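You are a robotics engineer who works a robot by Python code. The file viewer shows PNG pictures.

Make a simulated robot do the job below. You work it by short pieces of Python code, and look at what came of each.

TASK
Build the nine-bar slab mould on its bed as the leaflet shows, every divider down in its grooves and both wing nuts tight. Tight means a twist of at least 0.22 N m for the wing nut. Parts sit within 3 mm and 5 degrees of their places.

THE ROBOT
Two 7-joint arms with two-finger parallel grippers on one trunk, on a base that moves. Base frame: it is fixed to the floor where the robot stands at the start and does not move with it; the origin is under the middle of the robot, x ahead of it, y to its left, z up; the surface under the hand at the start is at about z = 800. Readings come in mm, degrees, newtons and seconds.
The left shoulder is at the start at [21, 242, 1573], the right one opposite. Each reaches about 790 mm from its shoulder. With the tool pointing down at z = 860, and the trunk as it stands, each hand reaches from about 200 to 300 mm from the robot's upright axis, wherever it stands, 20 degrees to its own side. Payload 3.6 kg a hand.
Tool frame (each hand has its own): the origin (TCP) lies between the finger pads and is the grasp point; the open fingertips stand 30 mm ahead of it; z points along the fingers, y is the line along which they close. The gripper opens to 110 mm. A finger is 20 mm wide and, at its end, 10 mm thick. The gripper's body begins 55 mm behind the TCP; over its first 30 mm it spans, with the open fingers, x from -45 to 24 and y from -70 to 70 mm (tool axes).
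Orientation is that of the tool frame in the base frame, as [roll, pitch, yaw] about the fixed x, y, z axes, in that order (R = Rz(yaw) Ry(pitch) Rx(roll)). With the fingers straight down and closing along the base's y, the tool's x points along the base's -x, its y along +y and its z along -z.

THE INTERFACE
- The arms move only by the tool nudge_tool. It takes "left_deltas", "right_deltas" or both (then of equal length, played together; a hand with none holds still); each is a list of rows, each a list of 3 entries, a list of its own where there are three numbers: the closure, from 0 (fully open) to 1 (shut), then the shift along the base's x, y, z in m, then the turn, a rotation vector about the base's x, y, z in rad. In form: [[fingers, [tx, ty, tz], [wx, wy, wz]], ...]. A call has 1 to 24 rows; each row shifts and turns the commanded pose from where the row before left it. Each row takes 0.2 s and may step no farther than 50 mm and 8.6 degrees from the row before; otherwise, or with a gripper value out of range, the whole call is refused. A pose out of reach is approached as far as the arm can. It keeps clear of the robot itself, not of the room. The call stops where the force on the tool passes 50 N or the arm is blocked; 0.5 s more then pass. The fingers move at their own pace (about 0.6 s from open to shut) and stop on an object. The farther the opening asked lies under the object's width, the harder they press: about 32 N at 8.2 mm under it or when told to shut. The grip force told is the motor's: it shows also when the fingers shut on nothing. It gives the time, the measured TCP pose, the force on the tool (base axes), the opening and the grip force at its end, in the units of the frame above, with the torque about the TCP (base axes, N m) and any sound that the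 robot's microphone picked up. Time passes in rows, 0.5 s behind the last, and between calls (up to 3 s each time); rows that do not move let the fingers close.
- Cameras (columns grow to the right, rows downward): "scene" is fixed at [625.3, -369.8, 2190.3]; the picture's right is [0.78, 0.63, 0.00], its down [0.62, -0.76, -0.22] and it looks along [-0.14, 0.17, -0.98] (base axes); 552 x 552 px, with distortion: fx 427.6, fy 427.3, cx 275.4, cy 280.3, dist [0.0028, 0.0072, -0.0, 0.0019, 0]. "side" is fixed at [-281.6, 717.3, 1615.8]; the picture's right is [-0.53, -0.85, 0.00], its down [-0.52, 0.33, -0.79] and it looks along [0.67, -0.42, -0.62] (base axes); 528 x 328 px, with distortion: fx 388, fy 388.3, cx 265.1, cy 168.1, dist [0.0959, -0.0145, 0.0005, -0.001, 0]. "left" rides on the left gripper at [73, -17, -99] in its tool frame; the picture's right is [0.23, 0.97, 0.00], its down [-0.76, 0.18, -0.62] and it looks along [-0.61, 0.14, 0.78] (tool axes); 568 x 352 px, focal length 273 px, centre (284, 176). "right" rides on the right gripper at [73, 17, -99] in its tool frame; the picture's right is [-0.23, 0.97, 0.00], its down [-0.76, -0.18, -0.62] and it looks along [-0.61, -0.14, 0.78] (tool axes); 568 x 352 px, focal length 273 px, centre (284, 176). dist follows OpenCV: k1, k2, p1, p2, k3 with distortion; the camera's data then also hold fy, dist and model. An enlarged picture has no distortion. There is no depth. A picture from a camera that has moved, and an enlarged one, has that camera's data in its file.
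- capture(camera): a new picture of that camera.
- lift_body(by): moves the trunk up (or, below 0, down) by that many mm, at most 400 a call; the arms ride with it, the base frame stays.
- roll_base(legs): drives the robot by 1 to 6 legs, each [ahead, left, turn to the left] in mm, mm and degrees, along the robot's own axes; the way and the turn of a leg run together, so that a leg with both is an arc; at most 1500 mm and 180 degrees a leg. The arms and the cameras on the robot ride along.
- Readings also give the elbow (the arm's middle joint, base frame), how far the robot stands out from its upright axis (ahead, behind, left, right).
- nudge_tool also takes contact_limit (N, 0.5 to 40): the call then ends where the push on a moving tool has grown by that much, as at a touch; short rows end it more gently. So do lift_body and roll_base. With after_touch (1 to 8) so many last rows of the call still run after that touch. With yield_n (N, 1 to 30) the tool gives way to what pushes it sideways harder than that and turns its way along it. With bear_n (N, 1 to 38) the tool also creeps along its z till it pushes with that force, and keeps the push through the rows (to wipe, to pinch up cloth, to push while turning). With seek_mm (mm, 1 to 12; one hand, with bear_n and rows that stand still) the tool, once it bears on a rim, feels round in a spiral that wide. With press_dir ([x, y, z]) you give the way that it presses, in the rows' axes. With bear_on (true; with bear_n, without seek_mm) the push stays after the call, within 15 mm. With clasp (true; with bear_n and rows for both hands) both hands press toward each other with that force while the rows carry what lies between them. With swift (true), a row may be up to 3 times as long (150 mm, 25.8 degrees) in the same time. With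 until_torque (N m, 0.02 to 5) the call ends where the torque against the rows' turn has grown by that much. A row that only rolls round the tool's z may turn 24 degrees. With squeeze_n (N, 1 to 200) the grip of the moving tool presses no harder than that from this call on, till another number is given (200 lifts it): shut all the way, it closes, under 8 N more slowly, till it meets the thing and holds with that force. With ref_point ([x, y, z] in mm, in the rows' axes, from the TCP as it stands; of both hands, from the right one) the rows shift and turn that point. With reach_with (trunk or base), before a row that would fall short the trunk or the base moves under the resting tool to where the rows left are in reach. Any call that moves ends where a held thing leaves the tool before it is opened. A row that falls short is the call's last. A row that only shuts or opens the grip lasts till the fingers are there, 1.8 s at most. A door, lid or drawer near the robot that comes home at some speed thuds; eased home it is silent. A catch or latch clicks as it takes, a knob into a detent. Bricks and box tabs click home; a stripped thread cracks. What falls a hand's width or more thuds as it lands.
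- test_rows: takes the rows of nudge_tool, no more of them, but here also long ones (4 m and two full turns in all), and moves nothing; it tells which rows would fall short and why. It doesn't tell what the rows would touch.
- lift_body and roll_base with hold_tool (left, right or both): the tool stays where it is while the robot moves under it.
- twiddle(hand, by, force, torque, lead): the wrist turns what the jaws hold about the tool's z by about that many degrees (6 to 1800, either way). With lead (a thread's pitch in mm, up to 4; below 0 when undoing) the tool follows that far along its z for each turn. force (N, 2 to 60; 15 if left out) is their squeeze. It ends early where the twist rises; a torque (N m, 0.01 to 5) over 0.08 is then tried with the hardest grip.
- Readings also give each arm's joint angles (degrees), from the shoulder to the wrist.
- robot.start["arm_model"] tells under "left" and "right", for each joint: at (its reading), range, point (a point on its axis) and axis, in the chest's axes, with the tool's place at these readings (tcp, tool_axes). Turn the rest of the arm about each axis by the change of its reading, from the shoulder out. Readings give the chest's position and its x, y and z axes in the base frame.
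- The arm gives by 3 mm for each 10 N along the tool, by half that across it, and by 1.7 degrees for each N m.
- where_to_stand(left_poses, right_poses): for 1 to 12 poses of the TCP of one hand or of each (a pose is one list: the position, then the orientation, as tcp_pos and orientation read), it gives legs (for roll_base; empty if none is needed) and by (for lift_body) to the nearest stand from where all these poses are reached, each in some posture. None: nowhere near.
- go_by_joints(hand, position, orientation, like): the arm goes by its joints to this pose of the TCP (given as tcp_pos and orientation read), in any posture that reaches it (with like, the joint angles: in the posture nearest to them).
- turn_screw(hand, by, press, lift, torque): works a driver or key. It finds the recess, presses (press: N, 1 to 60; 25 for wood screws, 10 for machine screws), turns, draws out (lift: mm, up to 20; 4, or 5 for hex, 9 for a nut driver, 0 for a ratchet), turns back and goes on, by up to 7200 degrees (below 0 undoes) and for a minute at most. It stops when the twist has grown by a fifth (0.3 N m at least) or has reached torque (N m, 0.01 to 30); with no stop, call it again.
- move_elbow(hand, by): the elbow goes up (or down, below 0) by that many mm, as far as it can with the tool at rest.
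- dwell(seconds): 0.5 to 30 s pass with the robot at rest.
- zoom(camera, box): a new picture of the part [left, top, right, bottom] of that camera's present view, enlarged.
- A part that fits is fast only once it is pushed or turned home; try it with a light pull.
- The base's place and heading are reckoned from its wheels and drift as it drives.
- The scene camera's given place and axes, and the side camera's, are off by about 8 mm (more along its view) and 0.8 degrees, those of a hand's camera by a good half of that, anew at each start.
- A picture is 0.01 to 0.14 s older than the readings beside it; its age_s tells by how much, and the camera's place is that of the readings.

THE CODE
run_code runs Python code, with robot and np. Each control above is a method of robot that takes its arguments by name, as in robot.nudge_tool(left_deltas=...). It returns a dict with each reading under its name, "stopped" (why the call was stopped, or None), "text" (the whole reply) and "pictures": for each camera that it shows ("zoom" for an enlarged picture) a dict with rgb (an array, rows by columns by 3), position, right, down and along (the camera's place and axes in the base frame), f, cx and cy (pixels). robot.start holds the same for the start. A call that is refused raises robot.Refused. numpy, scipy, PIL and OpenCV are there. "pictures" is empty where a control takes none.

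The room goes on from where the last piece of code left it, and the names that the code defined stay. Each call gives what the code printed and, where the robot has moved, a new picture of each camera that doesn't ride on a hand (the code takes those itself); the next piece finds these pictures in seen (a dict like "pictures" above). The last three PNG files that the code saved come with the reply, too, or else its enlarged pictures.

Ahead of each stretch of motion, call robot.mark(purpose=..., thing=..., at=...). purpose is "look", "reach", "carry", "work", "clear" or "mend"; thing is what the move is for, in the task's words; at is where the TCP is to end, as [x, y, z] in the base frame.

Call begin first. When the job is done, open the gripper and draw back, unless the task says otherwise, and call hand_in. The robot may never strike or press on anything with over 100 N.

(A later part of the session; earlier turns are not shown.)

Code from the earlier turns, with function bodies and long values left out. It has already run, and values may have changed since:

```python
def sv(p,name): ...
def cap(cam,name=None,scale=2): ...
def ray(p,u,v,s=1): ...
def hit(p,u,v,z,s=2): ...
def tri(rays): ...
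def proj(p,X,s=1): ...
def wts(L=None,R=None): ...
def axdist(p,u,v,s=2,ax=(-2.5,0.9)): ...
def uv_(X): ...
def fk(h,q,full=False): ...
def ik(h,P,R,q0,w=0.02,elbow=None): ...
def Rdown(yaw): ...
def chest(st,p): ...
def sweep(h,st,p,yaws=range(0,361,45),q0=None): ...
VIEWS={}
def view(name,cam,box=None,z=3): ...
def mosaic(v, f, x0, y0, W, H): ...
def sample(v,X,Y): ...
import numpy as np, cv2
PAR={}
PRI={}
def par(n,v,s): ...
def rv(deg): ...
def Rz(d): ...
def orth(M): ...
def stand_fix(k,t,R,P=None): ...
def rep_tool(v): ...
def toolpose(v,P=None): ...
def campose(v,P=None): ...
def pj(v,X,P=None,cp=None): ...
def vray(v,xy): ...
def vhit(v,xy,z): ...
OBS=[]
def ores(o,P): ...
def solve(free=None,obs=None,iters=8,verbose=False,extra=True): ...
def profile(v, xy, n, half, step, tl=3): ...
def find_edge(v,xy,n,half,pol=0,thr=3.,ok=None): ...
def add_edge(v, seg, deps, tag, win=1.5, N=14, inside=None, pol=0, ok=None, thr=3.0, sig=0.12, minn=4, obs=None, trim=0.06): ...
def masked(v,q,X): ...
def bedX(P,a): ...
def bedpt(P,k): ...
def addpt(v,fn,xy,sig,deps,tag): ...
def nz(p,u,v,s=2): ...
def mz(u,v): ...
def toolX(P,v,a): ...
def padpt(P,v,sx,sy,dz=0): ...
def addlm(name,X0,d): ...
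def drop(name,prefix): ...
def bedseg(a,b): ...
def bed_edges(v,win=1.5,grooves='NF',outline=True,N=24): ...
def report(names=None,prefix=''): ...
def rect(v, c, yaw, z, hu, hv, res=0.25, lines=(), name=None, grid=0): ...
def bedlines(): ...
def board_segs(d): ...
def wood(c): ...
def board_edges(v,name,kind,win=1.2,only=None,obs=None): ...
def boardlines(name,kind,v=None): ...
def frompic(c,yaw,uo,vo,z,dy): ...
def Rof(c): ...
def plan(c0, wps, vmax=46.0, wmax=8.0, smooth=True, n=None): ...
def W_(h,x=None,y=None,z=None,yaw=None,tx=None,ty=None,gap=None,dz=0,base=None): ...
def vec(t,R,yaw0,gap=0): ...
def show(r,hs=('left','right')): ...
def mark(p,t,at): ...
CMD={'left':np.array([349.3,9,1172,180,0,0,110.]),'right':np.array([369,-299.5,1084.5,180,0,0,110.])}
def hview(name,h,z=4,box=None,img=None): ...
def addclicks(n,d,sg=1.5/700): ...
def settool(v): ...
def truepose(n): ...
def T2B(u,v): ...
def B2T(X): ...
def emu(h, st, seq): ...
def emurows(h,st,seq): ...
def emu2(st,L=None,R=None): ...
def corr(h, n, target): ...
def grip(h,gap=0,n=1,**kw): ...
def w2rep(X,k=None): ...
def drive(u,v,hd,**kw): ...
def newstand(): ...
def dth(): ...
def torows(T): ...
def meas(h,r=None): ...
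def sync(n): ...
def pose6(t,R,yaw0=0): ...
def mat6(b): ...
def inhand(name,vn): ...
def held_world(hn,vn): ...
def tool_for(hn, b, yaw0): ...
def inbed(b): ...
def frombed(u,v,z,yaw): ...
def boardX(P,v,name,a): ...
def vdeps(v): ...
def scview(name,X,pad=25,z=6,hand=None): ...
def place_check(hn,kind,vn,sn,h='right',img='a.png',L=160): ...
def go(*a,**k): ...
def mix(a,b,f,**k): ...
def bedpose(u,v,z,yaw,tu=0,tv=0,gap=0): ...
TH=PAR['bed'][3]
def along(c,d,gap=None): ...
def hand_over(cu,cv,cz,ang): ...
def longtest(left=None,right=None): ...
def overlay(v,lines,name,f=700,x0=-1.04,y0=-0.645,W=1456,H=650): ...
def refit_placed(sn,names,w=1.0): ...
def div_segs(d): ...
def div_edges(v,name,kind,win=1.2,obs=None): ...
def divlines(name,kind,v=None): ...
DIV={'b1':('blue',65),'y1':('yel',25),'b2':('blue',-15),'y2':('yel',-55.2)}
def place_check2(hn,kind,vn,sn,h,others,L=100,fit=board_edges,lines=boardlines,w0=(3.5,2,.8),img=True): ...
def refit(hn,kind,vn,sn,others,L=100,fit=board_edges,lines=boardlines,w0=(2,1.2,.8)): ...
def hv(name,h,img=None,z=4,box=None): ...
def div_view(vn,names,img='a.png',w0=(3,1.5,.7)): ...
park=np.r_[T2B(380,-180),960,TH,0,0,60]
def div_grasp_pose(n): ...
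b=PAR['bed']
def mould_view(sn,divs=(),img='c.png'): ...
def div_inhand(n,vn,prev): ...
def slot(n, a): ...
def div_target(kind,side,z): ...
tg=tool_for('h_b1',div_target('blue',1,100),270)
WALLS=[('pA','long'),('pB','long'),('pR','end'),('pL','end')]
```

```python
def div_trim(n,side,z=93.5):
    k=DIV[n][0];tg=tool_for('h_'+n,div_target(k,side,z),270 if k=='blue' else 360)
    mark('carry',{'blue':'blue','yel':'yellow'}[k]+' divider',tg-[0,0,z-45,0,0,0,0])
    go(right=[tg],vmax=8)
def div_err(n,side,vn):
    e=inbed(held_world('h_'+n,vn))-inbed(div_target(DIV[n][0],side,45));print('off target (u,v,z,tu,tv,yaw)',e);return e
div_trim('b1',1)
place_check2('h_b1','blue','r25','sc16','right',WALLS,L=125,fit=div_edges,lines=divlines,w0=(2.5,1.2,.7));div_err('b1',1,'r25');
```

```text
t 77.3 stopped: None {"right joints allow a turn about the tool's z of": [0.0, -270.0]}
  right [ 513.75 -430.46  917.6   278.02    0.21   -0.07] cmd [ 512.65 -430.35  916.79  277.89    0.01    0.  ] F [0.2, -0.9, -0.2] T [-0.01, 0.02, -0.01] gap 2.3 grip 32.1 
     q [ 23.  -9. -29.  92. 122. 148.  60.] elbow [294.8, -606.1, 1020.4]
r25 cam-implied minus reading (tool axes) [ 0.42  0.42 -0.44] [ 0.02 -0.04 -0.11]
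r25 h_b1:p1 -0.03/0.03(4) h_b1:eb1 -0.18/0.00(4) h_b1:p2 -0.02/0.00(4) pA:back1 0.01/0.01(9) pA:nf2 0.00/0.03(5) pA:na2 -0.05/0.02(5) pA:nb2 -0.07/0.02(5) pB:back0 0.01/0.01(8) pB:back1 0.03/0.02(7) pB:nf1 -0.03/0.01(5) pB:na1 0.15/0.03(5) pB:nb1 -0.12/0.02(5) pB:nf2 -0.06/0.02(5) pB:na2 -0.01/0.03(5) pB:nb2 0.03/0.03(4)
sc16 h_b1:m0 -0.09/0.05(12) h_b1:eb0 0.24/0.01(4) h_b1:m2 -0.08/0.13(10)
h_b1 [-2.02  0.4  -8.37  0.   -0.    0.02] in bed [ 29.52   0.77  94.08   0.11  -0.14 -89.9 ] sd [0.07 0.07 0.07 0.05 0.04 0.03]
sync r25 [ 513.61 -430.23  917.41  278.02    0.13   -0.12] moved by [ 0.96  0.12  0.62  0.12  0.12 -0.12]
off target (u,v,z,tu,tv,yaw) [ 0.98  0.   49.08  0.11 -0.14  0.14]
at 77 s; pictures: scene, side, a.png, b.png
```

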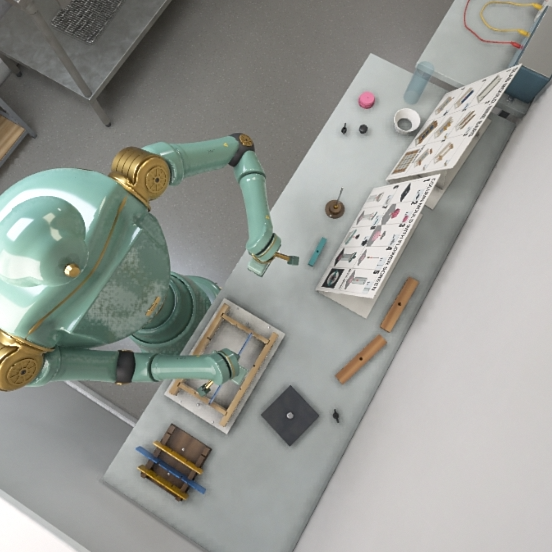

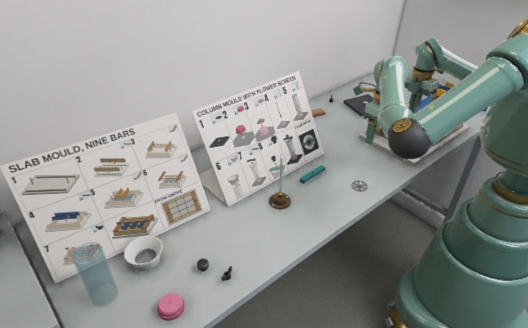

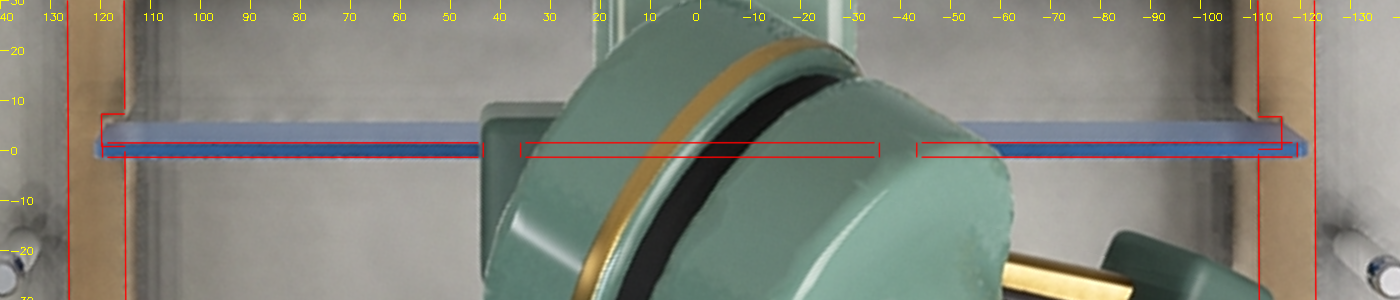

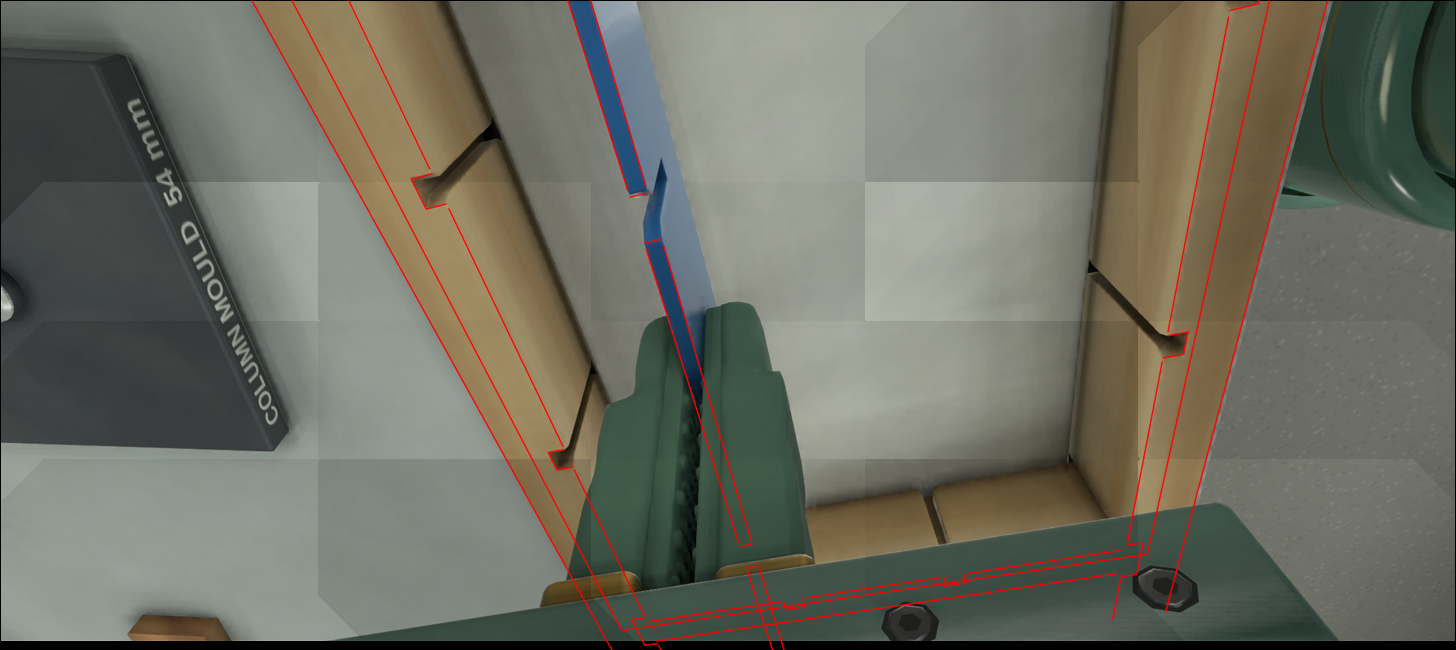

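```python
def div_insert(n,side,z0=91.5,lim=8,off=(0,0)):
    k=DIV[n][0];t=div_target(k,side,z0);t[:2]+=(Rz(TH)@[off[0],off[1],0])[:2]
    tg=tool_for('h_'+n,t,270 if k=='blue' else 360)
    mark('carry',{'blue':'blue','yel':'yellow'}[k]+' divider',tg-[0,0,z0-45,0,0,0,0])
    return go(right=[tg,W_('right',dz=-(z0-45+4.5),base=tg)],vmax=4.2,smooth=False,contact_limit=lim)
div_insert('b1',1,off=(-.1,0))
place_check2('h_b1','blue','r26','sc17','right',WALLS[:2],L=125,fit=div_edges,lines=divlines,w0=(2,1.2,.7));div_err('b1',1,'r26');
```

```text
t 80.7 stopped: stopped in row 13 (right hand): the force on the tool changed by as much as was asked; the commanded pose now lies on the row's line, as far along as the tool got {"right joints allow a turn about the tool's z of": [0.0, -270.0], 'stopped in row 13 (right hand)': "the force on the tool changed by as much as was asked; the commanded pose now lies on the row's line, as far along as the tool got"}
  right [ 515.15 -432.27  867.3   277.92    0.12    0.62] cmd [ 512.55 -430.37  863.84  277.88    0.      0.  ] F [-2.3, -0.4, 0.3] T [-0.05, 0.01, -0.01] gap 2.3 grip 31.9 
     q [ 22.  -9. -28.  84. 134. 131.  72.] elbow [291.9, -608.8, 1017.9]
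r26 cam-implied minus reading (tool axes) [-0.11  0.79  0.12] [ 0.12  0.18 -0.18]
r26 h_b1:p1 0.05/0.02(4) h_b1:p2 0.04/0.00(4) pA:back1 -0.00/0.08(8) pA:nf2 -0.02/0.03(5) pA:na2 0.01/0.02(5) pA:nb2 0.06/0.03(5) pB:back0 0.02/0.00(4) pB:back1 0.01/0.00(8) pB:nf1 0.16/0.02(5) pB:nb1 0.11/0.02(5) pB:nf2 0.05/0.01(5) pB:na2 -0.29/0.02(5) pB:nb2 -0.13/0.01(3)
sc17 h_b1:m0 0.22/0.06(12) h_b1:ea0 0.48/0.01(4) h_b1:eb0 0.07/0.03(4) h_b1:m2 -0.04/0.16(10)
h_b1 [-1.97  0.42 -8.4   0.   -0.08 -0.01] in bed [ 29.27   0.64  43.99  -0.04   0.5  -89.96] sd [0.06 0.06 0.05 0.05 0.04 0.03]
sync r26 [ 513.46 -430.33  867.36  277.99   -0.03    0.5 ] moved by [-1.69  1.93  0.06  0.07 -0.15 -0.12]
off target (u,v,z,tu,tv,yaw) [ 0.74 -0.14 -1.01 -0.04  0.5   0.08]
at 81 s; pictures: scene, side, a.png, b.png
```

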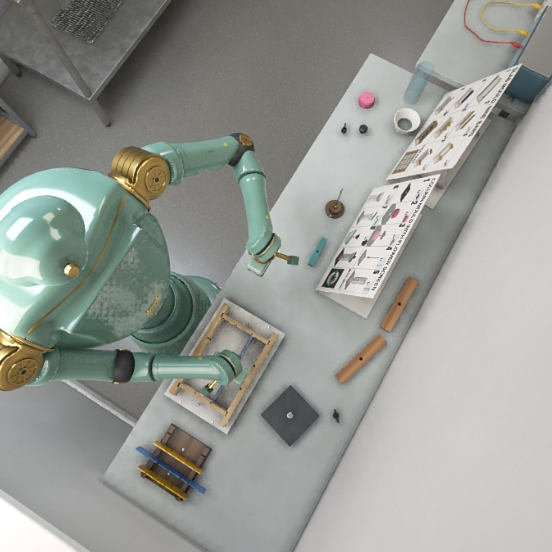

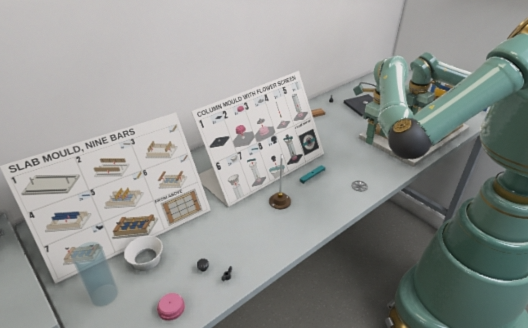

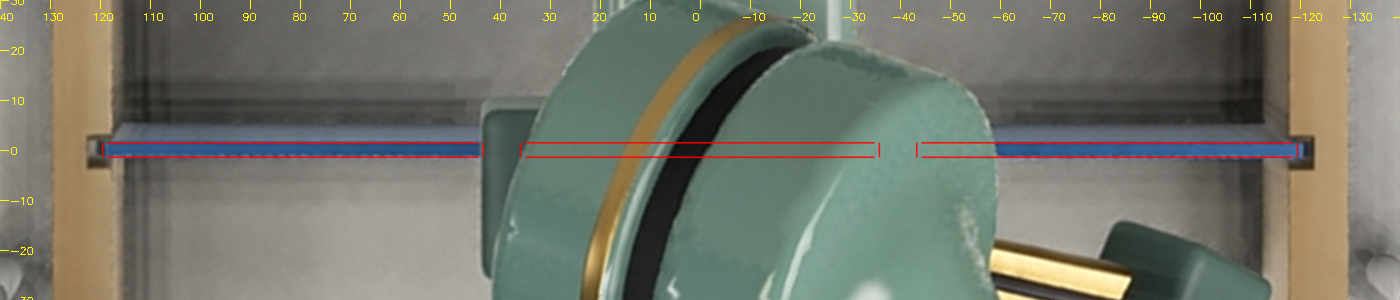

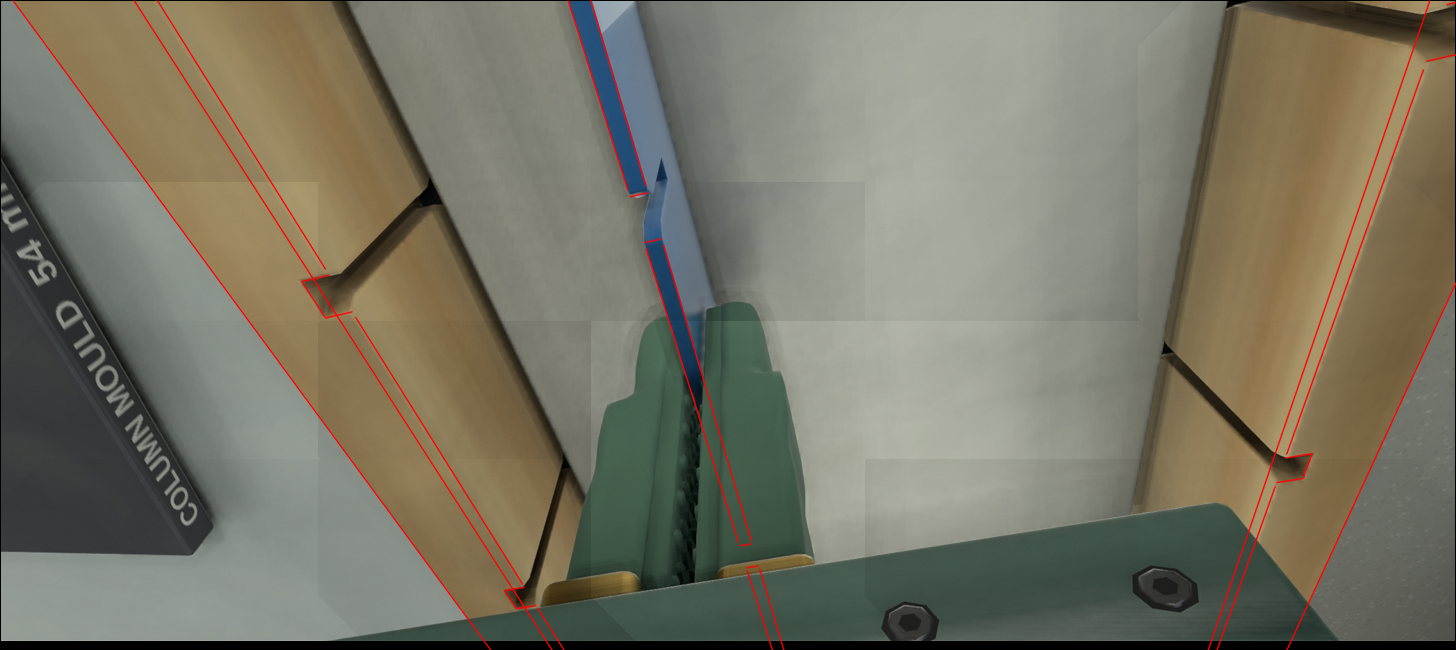

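```python
hw=held_world('h_b1','r26');par('q1',np.r_[hw[:2],PAR['bed'][2]+44,0,0,hw[5]],np.array([1,1,.5,1e-6,1e-6,.3]))
def to_rack(n,ff=(0,0),ztr=930):
    b=PAR[n];pre=np.array([b[0]+ff[0],b[1]+ff[1],905,360+b[5],0,0,33])
    mark('clear','divider',CMD['right']+[0,0,60,0,0,0,0]);grip('right',28)
    mark('reach',{'blue':'blue','yel':'yellow'}[DIV[n][0]]+' divider',[b[0],b[1],858])
    go(right=[W_('right',z=ztr,tx=0,ty=0),W_('right',z=ztr,base=pre),pre])
to_rack('b2',(-3,-1))
div_view('r27',['y1','b2','y2']);print(inhand('b2','r27'))
```

```text
t 81.2 stopped: None {"right joints allow a turn about the tool's z of": [0.0, -270.0]}
  right [ 516.15 -432.27  867.6   277.92   -0.32    0.16] cmd [ 513.46 -430.33  867.36  277.99   -0.03    0.5 ] F [0.0, -0.8, -0.5] T [0.01, 0.02, -0.01] gap 28.0 grip 0.1 
     q [ 22.  -9. -28.  84. 134. 131.  73.] elbow [289.5, -607.9, 1017.0]
t 84.9 stopped: None {"right joints allow a turn about the tool's z of": [230.0, -130.0]}
  right [ 554.77 -773.82  905.6   367.72    0.11   -0.09] cmd [ 554.1  -772.73  905.    367.99    0.      0.  ] F [-0.5, 0.7, -1.0] T [-0.01, 0.02, 0.02] gap 33.2 grip 0.0 
     q [ 14.  23.   5.  98. 149. 141. -56.] elbow [276.4, -797.9, 1023.8]
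r27 cam-implied minus reading (tool axes) [ 0.15 -0.08 -2.08] [ 0.06 -0.04  0.05]
r27 y1:p1 0.12/0.03(4) y1:p2 0.04/0.02(8) y1:m2 0.00/0.01(8) b2:p0 0.02/0.04(10) b2:m0 0.20/0.07(4) b2:eb0 -0.00/0.00(4) b2:p1 -0.05/0.04(5) b2:m1 0.11/0.02(7) y2:m0 -0.08/0.03(6) y2:p1 0.01/0.02(5) y2:m1 -0.05/0.02(12) y2:p2 -0.02/0.00(4) y2:m2 -0.02/0.00(4) bed_cNRcFR 0.01/0.03(22)
[-1.03  1.16 -0.09  0.04 -0.03  0.11]
sync r27 [ 553.82 -772.61  906.55  367.8     0.18   -0.09] moved by [-0.29  0.11  1.55 -0.19  0.18 -0.09]
[  3.27   0.26 -56.24  -0.17   0.11   0.19]
at 85 s; pictures: scene, side, a.png
```

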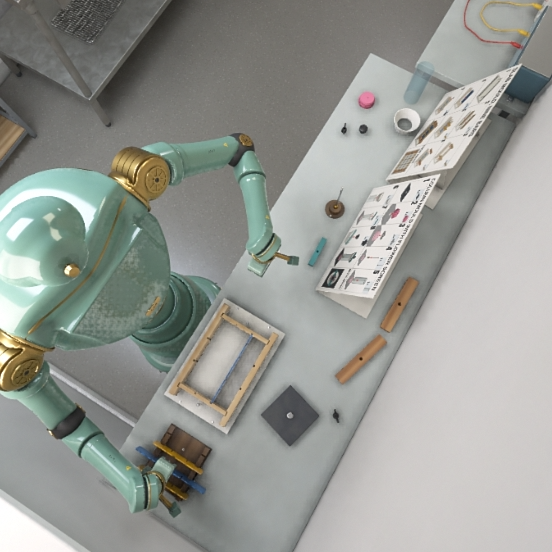

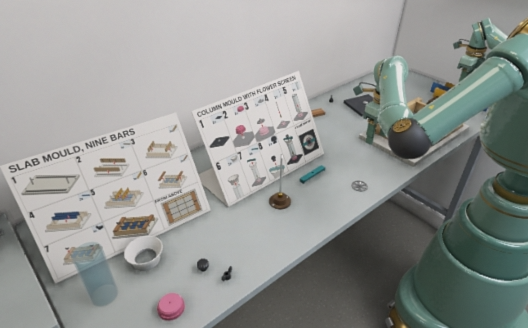

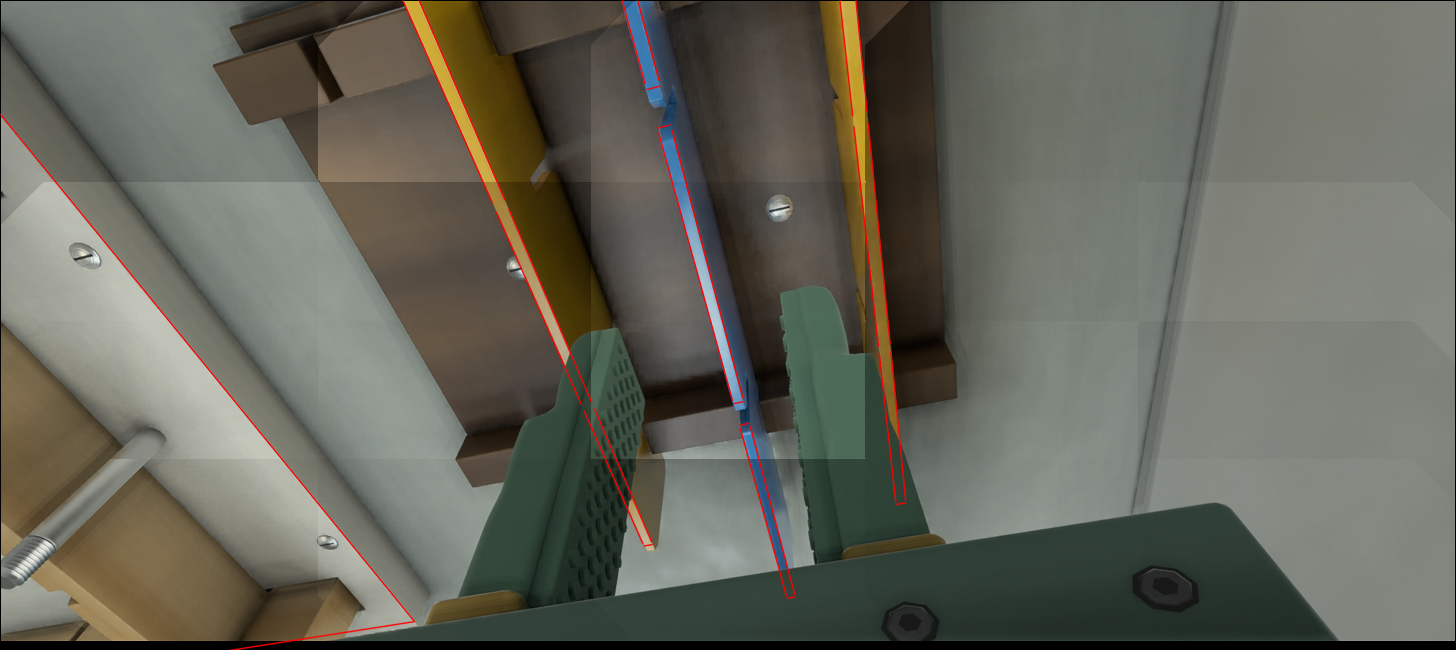

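```python
def relook(vn,names,clicks,img='a.png'):
    v=VIEWS[vn];drop(vn,'');PRI['v_'+vn][1][:3]=3;addclicks(vn,clicks);solve(free=['v_'+vn],iters=5)
    for w in(1.5,.7):
        for n in names: div_edges(v,n,DIV[n][0],w)
        bed_edges(v,w,grooves='');solve(free=['v_'+vn],iters=4)
    report([vn]);print(PAR['v_'+vn]);sync(vn);overlay(v,[l for n in names for l in divlines(n,DIV[n][0])]+bedlines()[:1],img)
relook('r27',['y1','b2','y2'],{'sFR':(85,255),'sNR':(327,542)},'b.png');print(inhand('b2','r27'))
mould_view('sc18',[('q1','blue')])
tg=div_grasp_pose('b2');tg[6]=33;CMD['right'][6]=33
mark('reach','blue divider',tg)
go(right=[W_('right',z=890,base=tg),tg],vmax=20)
div_view('r28',['y1','b2','y2'],w0=(2,1.2,.7));print(inhand('b2','r28'))
```

```text
r27 y1:p2 0.08/0.02(9) y1:m2 -0.03/0.01(9) b2:p0 -0.01/0.02(9) b2:eb0 0.15/0.00(4) b2:p1 -0.03/0.06(7) b2:m1 0.11/0.03(7) b2:eb1 0.08/0.02(4) b2:ea2 0.20/0.00(4) y2:m0 -0.02/0.03(6) y2:p1 -0.02/0.02(5) y2:m1 -0.03/0.02(12) y2:p2 -0.02/0.02(5) y2:m2 -0.02/0.01(5) bed_cNRcFR 0.00/0.04(23)
[ 1.48  1.51 -0.2   0.07 -0.05  0.08]
sync r27 [ 556.32 -772.27  906.44  367.77    0.21   -0.11] moved by [ 2.5   0.34 -0.11 -0.03  0.03 -0.03]
[  0.72   0.24 -56.12  -0.19   0.14   0.22]
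pA [-90.46   0.21  45.     0.     0.    89.96]
pB [ 90.75   0.51  45.     0.     0.   -89.99]
pR [   1.1  -123.09   45.      0.      0.    179.99]
pL [  0.99 123.91  45.     0.     0.     0.23]
q1 [ 29.08  -0.26  45.     0.     0.   -90.  ]
t 86.2 stopped: None {"right joints allow a turn about the tool's z of": [150.0, -130.0]}
  right [ 554.17 -774.52  857.3   367.52    0.11   -0.09] cmd [ 557.16 -772.12  858.32  367.99    0.      0.  ] F [-0.9, 0.4, 0.1] T [-0.03, 0.0, -0.02] gap 33.2 grip 0.1 
     q [ 13.  13.  12.  91. 144. 130. -58.] elbow [272.0, -751.4, 1008.8]
r28 cam-implied minus reading (tool axes) [ 1.44  0.76 -0.38] [ 0.15 -0.03 -0.23]
r28 y1:p1 0.11/0.01(7) y1:m1 -0.01/0.00(6) y1:p2 0.07/0.01(9) y1:m2 0.01/0.02(9) b2:eb0 0.06/0.00(4) b2:p1 -0.12/0.04(9) b2:m1 0.20/0.06(9) b2:eb1 -0.04/0.03(4) y2:p1 0.08/0.03(6) y2:m1 -0.01/0.02(12) y2:p2 0.03/0.04(4) y2:m2 0.01/0.01(6) bed_cNRcFR 0.01/0.02(11)
[ 1.16  1.27 -0.45  0.05 -0.06  0.09]
sync r28 [ 556.09 -773.53  857.04  367.73    0.23   -0.12] moved by [-1.07 -1.41 -1.27 -0.26  0.23 -0.12]
[ 1.23  1.63 -6.74 -0.21  0.15  0.26]
at 86 s; pictures: scene, side, b.png, c.png, a.png
```

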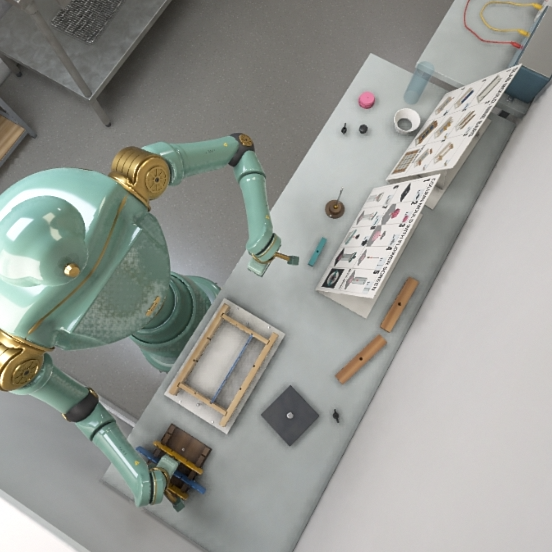

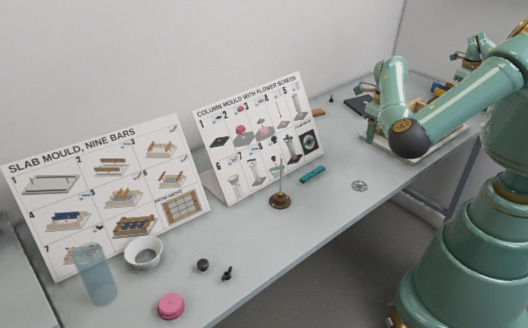

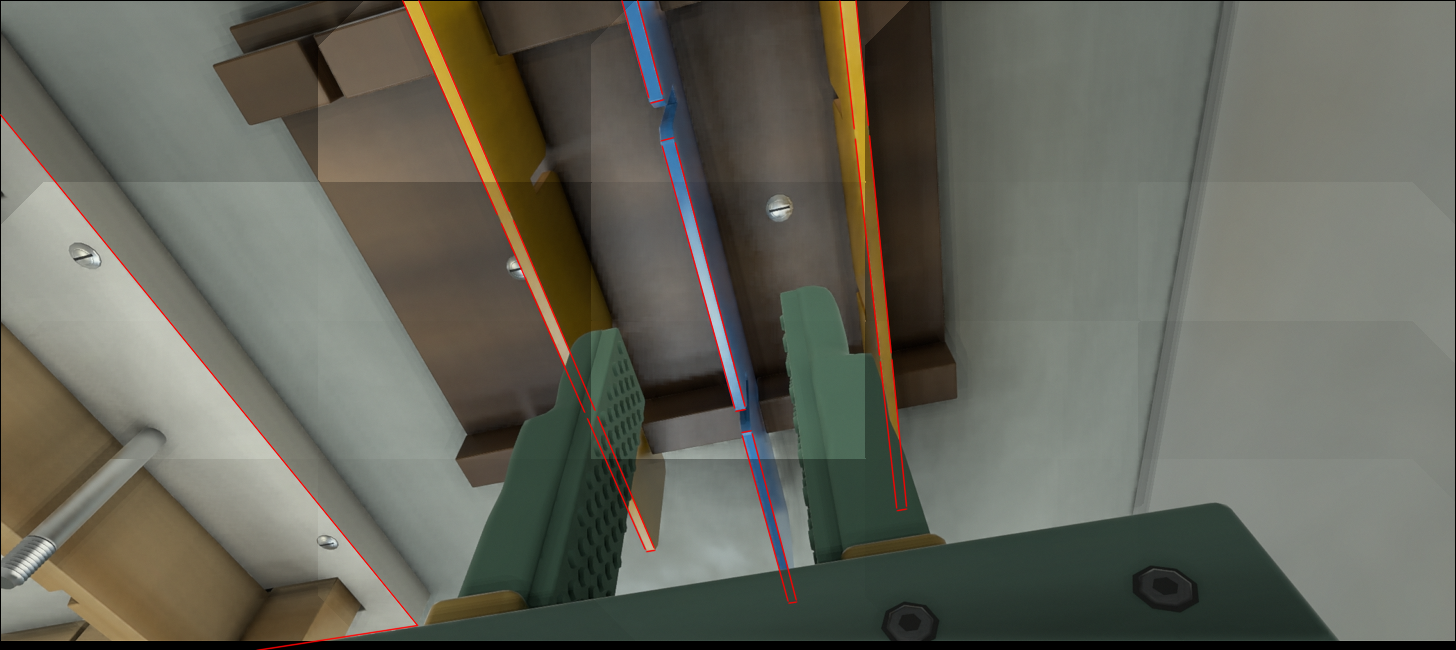

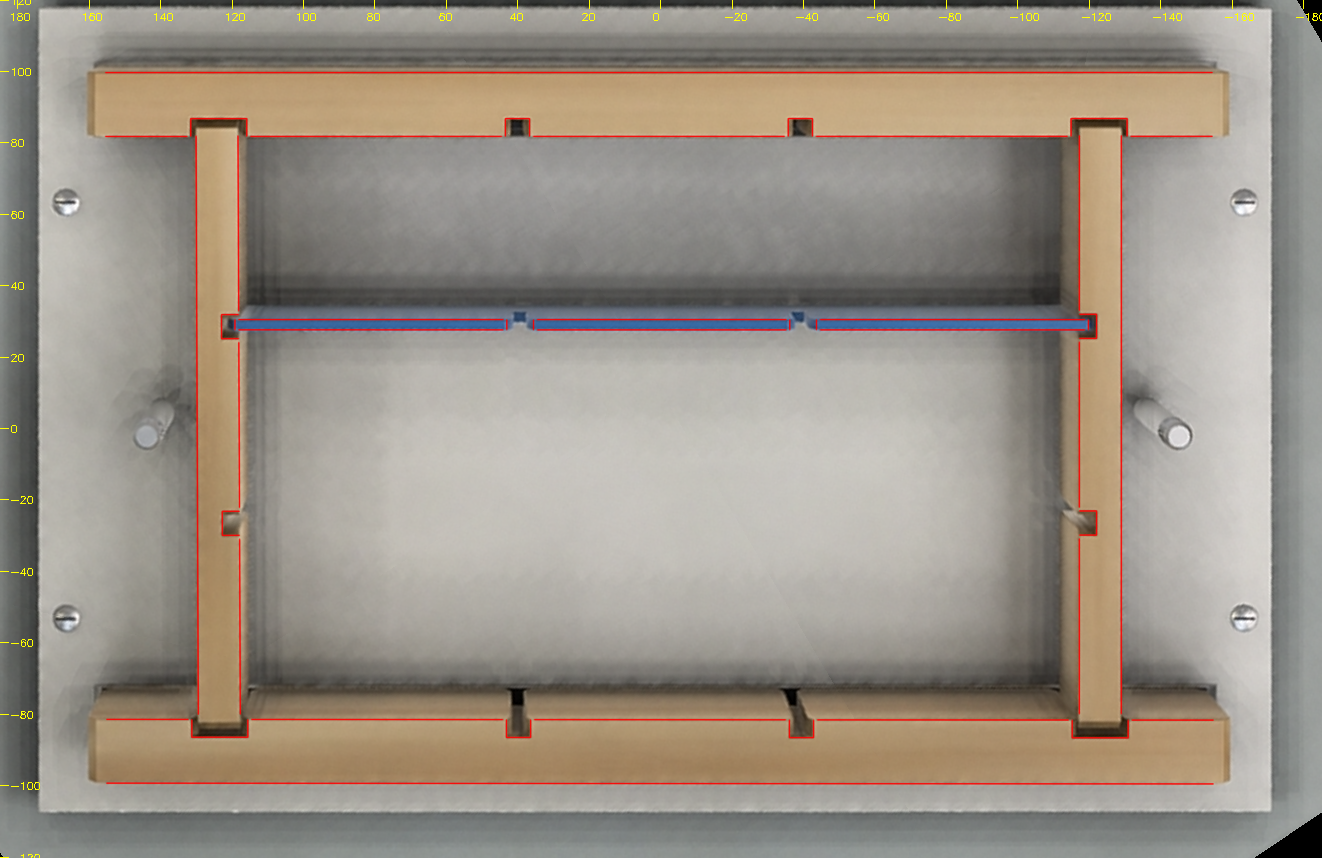

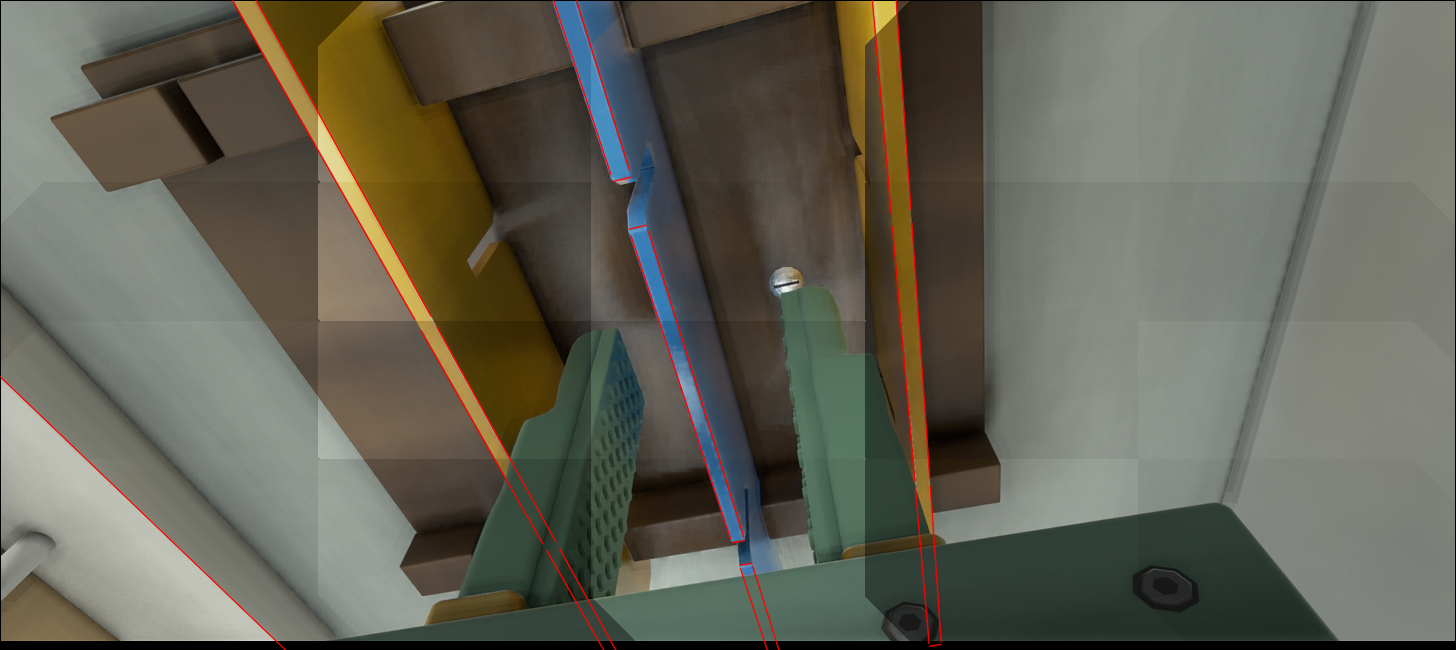

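```python
mark('reach','blue divider',CMD['right'])
grip('right');div_inhand('b2','r29','r28')
def div_carry(n,side,ff=(0,0),z=95.5):
    k=DIV[n][0];t=div_target(k,side,z);t[:2]+=(Rz(TH)@[ff[0],ff[1],0])[:2]
    tg=tool_for('h_'+n,t,270 if k=='blue' else 360)
    mark('carry',{'blue':'blue','yel':'yellow'}[k]+' divider',tg-[0,0,z-45,0,0,0,0])
    go(right=[W_('right',z=900),W_('right',z=948),W_('right',z=948,base=tg),W_('right',dz=12,base=tg),tg],vmax=38,wmax=7.5)
div_carry('b2',-1,(3,0),z=97)
place_check2('h_b2','blue','r30','sc19','right',WALLS+[('q1','blue')],L=125,fit=div_edges,lines=divlines);div_err('b2',-1,'r30');
```

```text
t 86.7 stopped: None {"right joints allow a turn about the tool's z of": [150.0, -130.0]}
  right [ 555.27 -774.52  857.7   368.12    0.41   -0.04] cmd [ 556.09 -773.53  857.04  367.73    0.23   -0.12] F [-0.1, 3.4, -0.2] T [0.13, -0.02, -0.03] gap 2.7 grip 32.2 
     q [ 13.  14.  12.  91. 145. 130. -59.] elbow [264.1, -754.2, 1011.3]
r29 cam-implied minus reading (tool axes) [-0.64 -0.17  0.37] [ 0.   -0.03  0.05]
h_b2 [ 1.43  0.27 -6.84 -0.    0.16 -0.02]
r29 h_b2:p1 0.00/0.02(5) h_b2:eb1 -0.01/0.00(4)
t 90.9 stopped: None {"right joints allow a turn about the tool's z of": [40.0, -270.0]}
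  right [ 459.55 -433.79  919.2   278.52   -0.01    0.1 ] cmd [ 460.87 -434.49  918.8   277.98   -0.15   -0.02] F [0.0, -1.1, -0.3] T [0.01, 0.02, 0.0] gap 2.2 grip 31.6 
     q [ 22.   1. -42. 102. 129. 154.  71.] elbow [296.9, -652.3, 1012.6]
r30 cam-implied minus reading (tool axes) [-1.59 -0.31 -1.47] [ 0.13 -0.05 -0.04]
r30 bed_cNLcNR 0.08/0.07(14) h_b2:p1 -0.01/0.03(5) h_b2:eb1 -0.00/0.00(4) pA:back0 0.03/0.01(4) pA:back1 -0.01/0.02(10) pA:nf1 0.02/0.01(5) pA:na1 0.15/0.01(3) pA:nb1 -0.01/0.01(5) pA:nf2 0.04/0.01(5) pA:na2 -0.10/0.04(5) pA:nb2 -0.03/0.01(5) pB:back0 -0.03/0.01(10) pB:back1 0.01/0.01(7) pB:nf1 -0.00/0.02(5) pB:na1 0.03/0.03(5) pB:nb1 -0.06/0.02(5) pB:nf2 -0.06/0.02(5) pB:na2 -0.05/0.02(5) pB:nb2 0.06/0.02(5) q1:eb0 0.30/0.01(4) q1:p1 0.05/0.02(12) q1:ea1 0.05/0.00(4) q1:p2 0.01/0.00(4)
sc19 h_b2:m0 -0.00/0.05(11) h_b2:m2 0.01/0.05(11)
h_b2 [ 1.41  0.29 -6.9  -0.    0.16  0.03] in bed [-24.29   2.5   97.45   0.06   0.17 -89.37] sd [0.06 0.06 0.05 0.04 0.03 0.02]
sync r30 [ 459.73 -432.52  919.32  278.55   -0.12    0.16] moved by [-1.14  1.97  0.52  0.56  0.04  0.18]
off target (u,v,z,tu,tv,yaw) [ 2.15  2.14 52.45  0.06  0.17  0.61]
at 91 s; pictures: scene, side, a.png, b.png
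```

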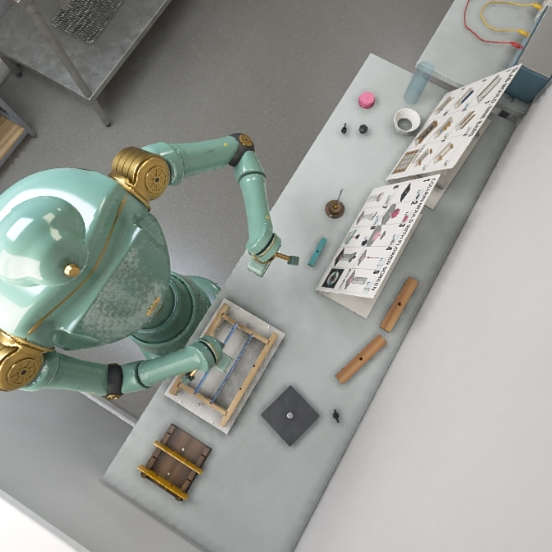

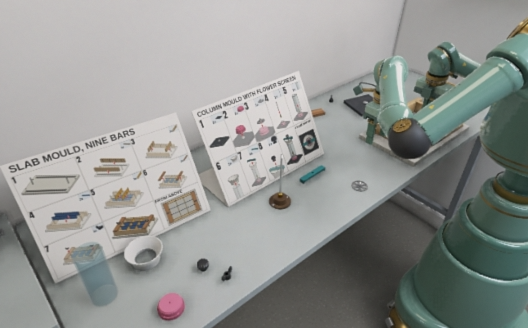

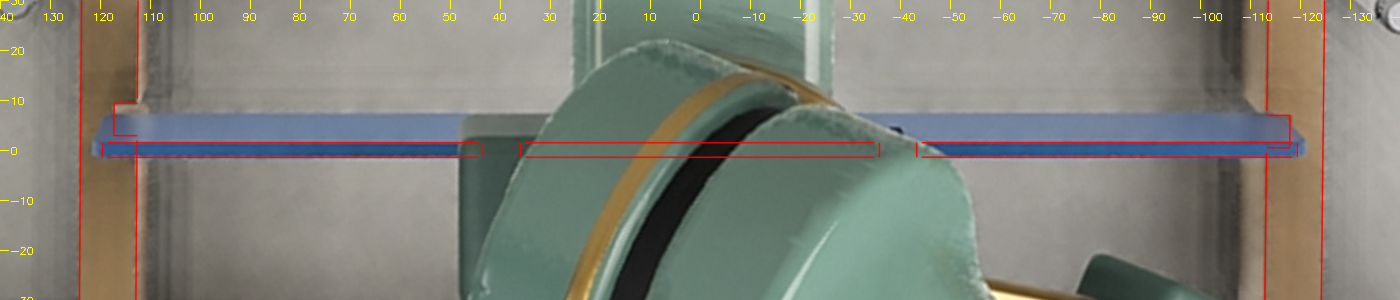

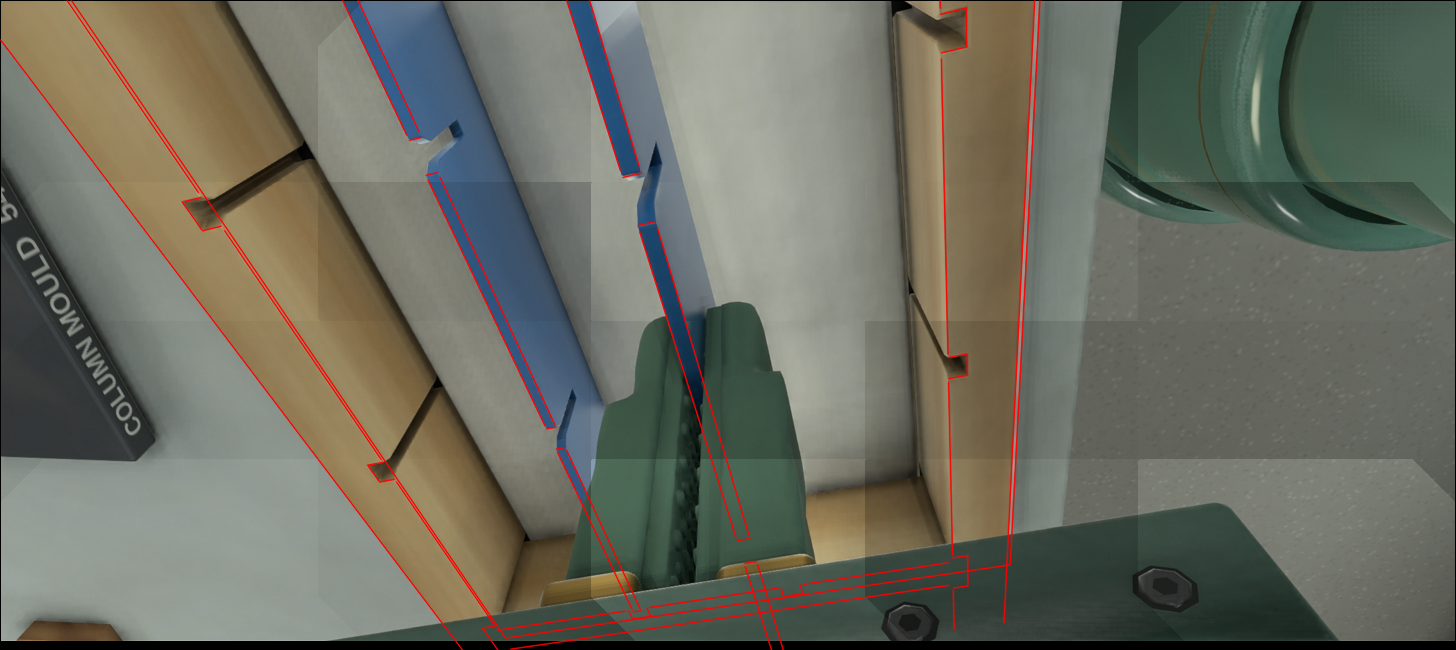

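```python
div_trim('b2',-1,92.5)
place_check2('h_b2','blue','r31','sc20','right',WALLS+[('q1','blue')],L=125,fit=div_edges,lines=divlines,w0=(2.5,1.2,.7),img=False);e=div_err('b2',-1,'r31')
if np.abs(e[:2]).max()<1.5 and abs(e[5])<.35:
    div_insert('b2',-1,z0=90.5)
    place_check2('h_b2','blue','r32','sc21','right',WALLS[:2]+[('q1','blue')],L=125,fit=div_edges,lines=divlines,w0=(2,1.2,.7));div_err('b2',-1,'r32')
```

```text
t 91.9 stopped: None {"right joints allow a turn about the tool's z of": [40.0, -270.0]}
  right [ 455.34 -435.08  913.    277.82   -0.31    0.06] cmd [ 457.89 -434.93  914.36  277.94   -0.16   -0.02] F [-0.5, 0.6, -0.6] T [0.02, -0.07, 0.0] gap 2.2 grip 32.4 
     q [ 21.   1. -42. 103. 128. 153.  71.] elbow [288.4, -655.7, 1010.1]
r31 cam-implied minus reading (tool axes) [ 0.99 -0.54 -1.59] [0.04 0.   0.08]
r31 bed_cNLcNR 0.07/0.07(13) h_b2:p1 -0.02/0.03(4) h_b2:eb1 -0.00/0.00(4) pA:back0 0.02/0.02(4) pA:back1 -0.01/0.03(9) pA:nf1 0.05/0.04(5) pA:na1 0.15/0.04(4) pA:nb1 -0.02/0.03(5) pA:nf2 -0.02/0.03(5) pA:na2 -0.12/0.02(5) pA:nb2 0.02/0.01(5) pB:back0 -0.01/0.01(9) pB:back1 0.01/0.00(6) pB:nf1 -0.01/0.00(5) pB:na1 0.03/0.06(5) pB:nb1 -0.06/0.01(5) pB:nf2 -0.06/0.01(5) pB:na2 -0.06/0.03(5) pB:nb2 0.07/0.03(5) q1:p0 0.06/0.01(4) q1:eb0 0.31/0.03(4) q1:p1 0.03/0.02(12) q1:ea1 0.05/0.00(4) q1:p2 -0.02/0.01(5)
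sc20 h_b2:m0 0.01/0.02(11) h_b2:m2 -0.04/0.08(11)
h_b2 [ 1.43  0.29 -6.83 -0.    0.16  0.01] in bed [-27.86   0.5   92.2   -0.22   0.13 -90.26] sd [0.05 0.06 0.05 0.04 0.03 0.02]
sync r31 [ 456.49 -434.93  913.99  277.67   -0.4     0.08] moved by [-1.4  -0.   -0.37 -0.27 -0.24  0.1 ]
off target (u,v,z,tu,tv,yaw) [-1.41  0.14 47.2  -0.22  0.13 -0.29]
t 95.2 stopped: stopped in row 13 (right hand): the force on the tool changed by as much as was asked; the commanded pose now lies on the row's line, as far along as the tool got {"right joints allow a turn about the tool's z of": [0.0, -270.0], 'stopped in row 13 (right hand)': "the force on the tool changed by as much as was asked; the commanded pose now lies on the row's line, as far along as the tool got"}
  right [ 458.74 -435.89  866.8   277.82    0.14   -0.28] cmd [ 457.89 -434.9   862.29  277.96   -0.16   -0.02] F [-1.0, -0.2, 2.5] T [-0.06, 0.06, 0.04] gap 2.2 grip 32.2 
     q [ 14.  -4. -35.  96. 131. 136.  75.] elbow [253.8, -636.5, 1000.2]
r32 cam-implied minus reading (tool axes) [ 1.38  1.34 -1.12] [-0.11  0.13 -0.13]
r32 h_b2:p1 0.01/0.04(5) pA:back0 0.01/0.01(4) pA:back1 0.02/0.01(4) pA:nf1 0.02/0.02(5) pA:na1 -0.05/0.01(3) pA:nb1 -0.38/0.03(3) pA:nf2 -0.07/0.02(5) pA:na2 0.05/0.02(5) pA:nb2 -0.09/0.06(5) pB:nf1 0.10/0.02(5) pB:nb1 -0.02/0.02(5) pB:nf2 -0.02/0.01(5) pB:na2 -0.09/0.01(5) pB:nb2 -0.05/0.10(4) q1:eb0 0.32/0.03(4) q1:p1 0.00/0.00(12) q1:ea1 0.01/0.01(4) q1:p2 0.01/0.00(5)
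sc21 h_b2:m0 0.05/0.03(11) h_b2:ea0 -0.12/0.02(4) h_b2:m2 0.14/0.12(11) h_b2:eb2 -0.41/0.01(4)
h_b2 [ 1.51  0.29 -6.78 -0.    0.07  0.02] in bed [-26.03  -0.75  45.14   0.02  -0.01 -90.09] sd [0.04 0.05 0.04 0.04 0.04 0.03]
sync r32 [ 458.45 -435.88  866.88  277.83   -0.05   -0.02] moved by [-0.3   0.01  0.08  0.01 -0.19  0.27]
off target (u,v,z,tu,tv,yaw) [ 0.42 -1.11  0.14  0.02 -0.01 -0.11]
at 95 s; pictures: scene, side, a.png, b.png
```

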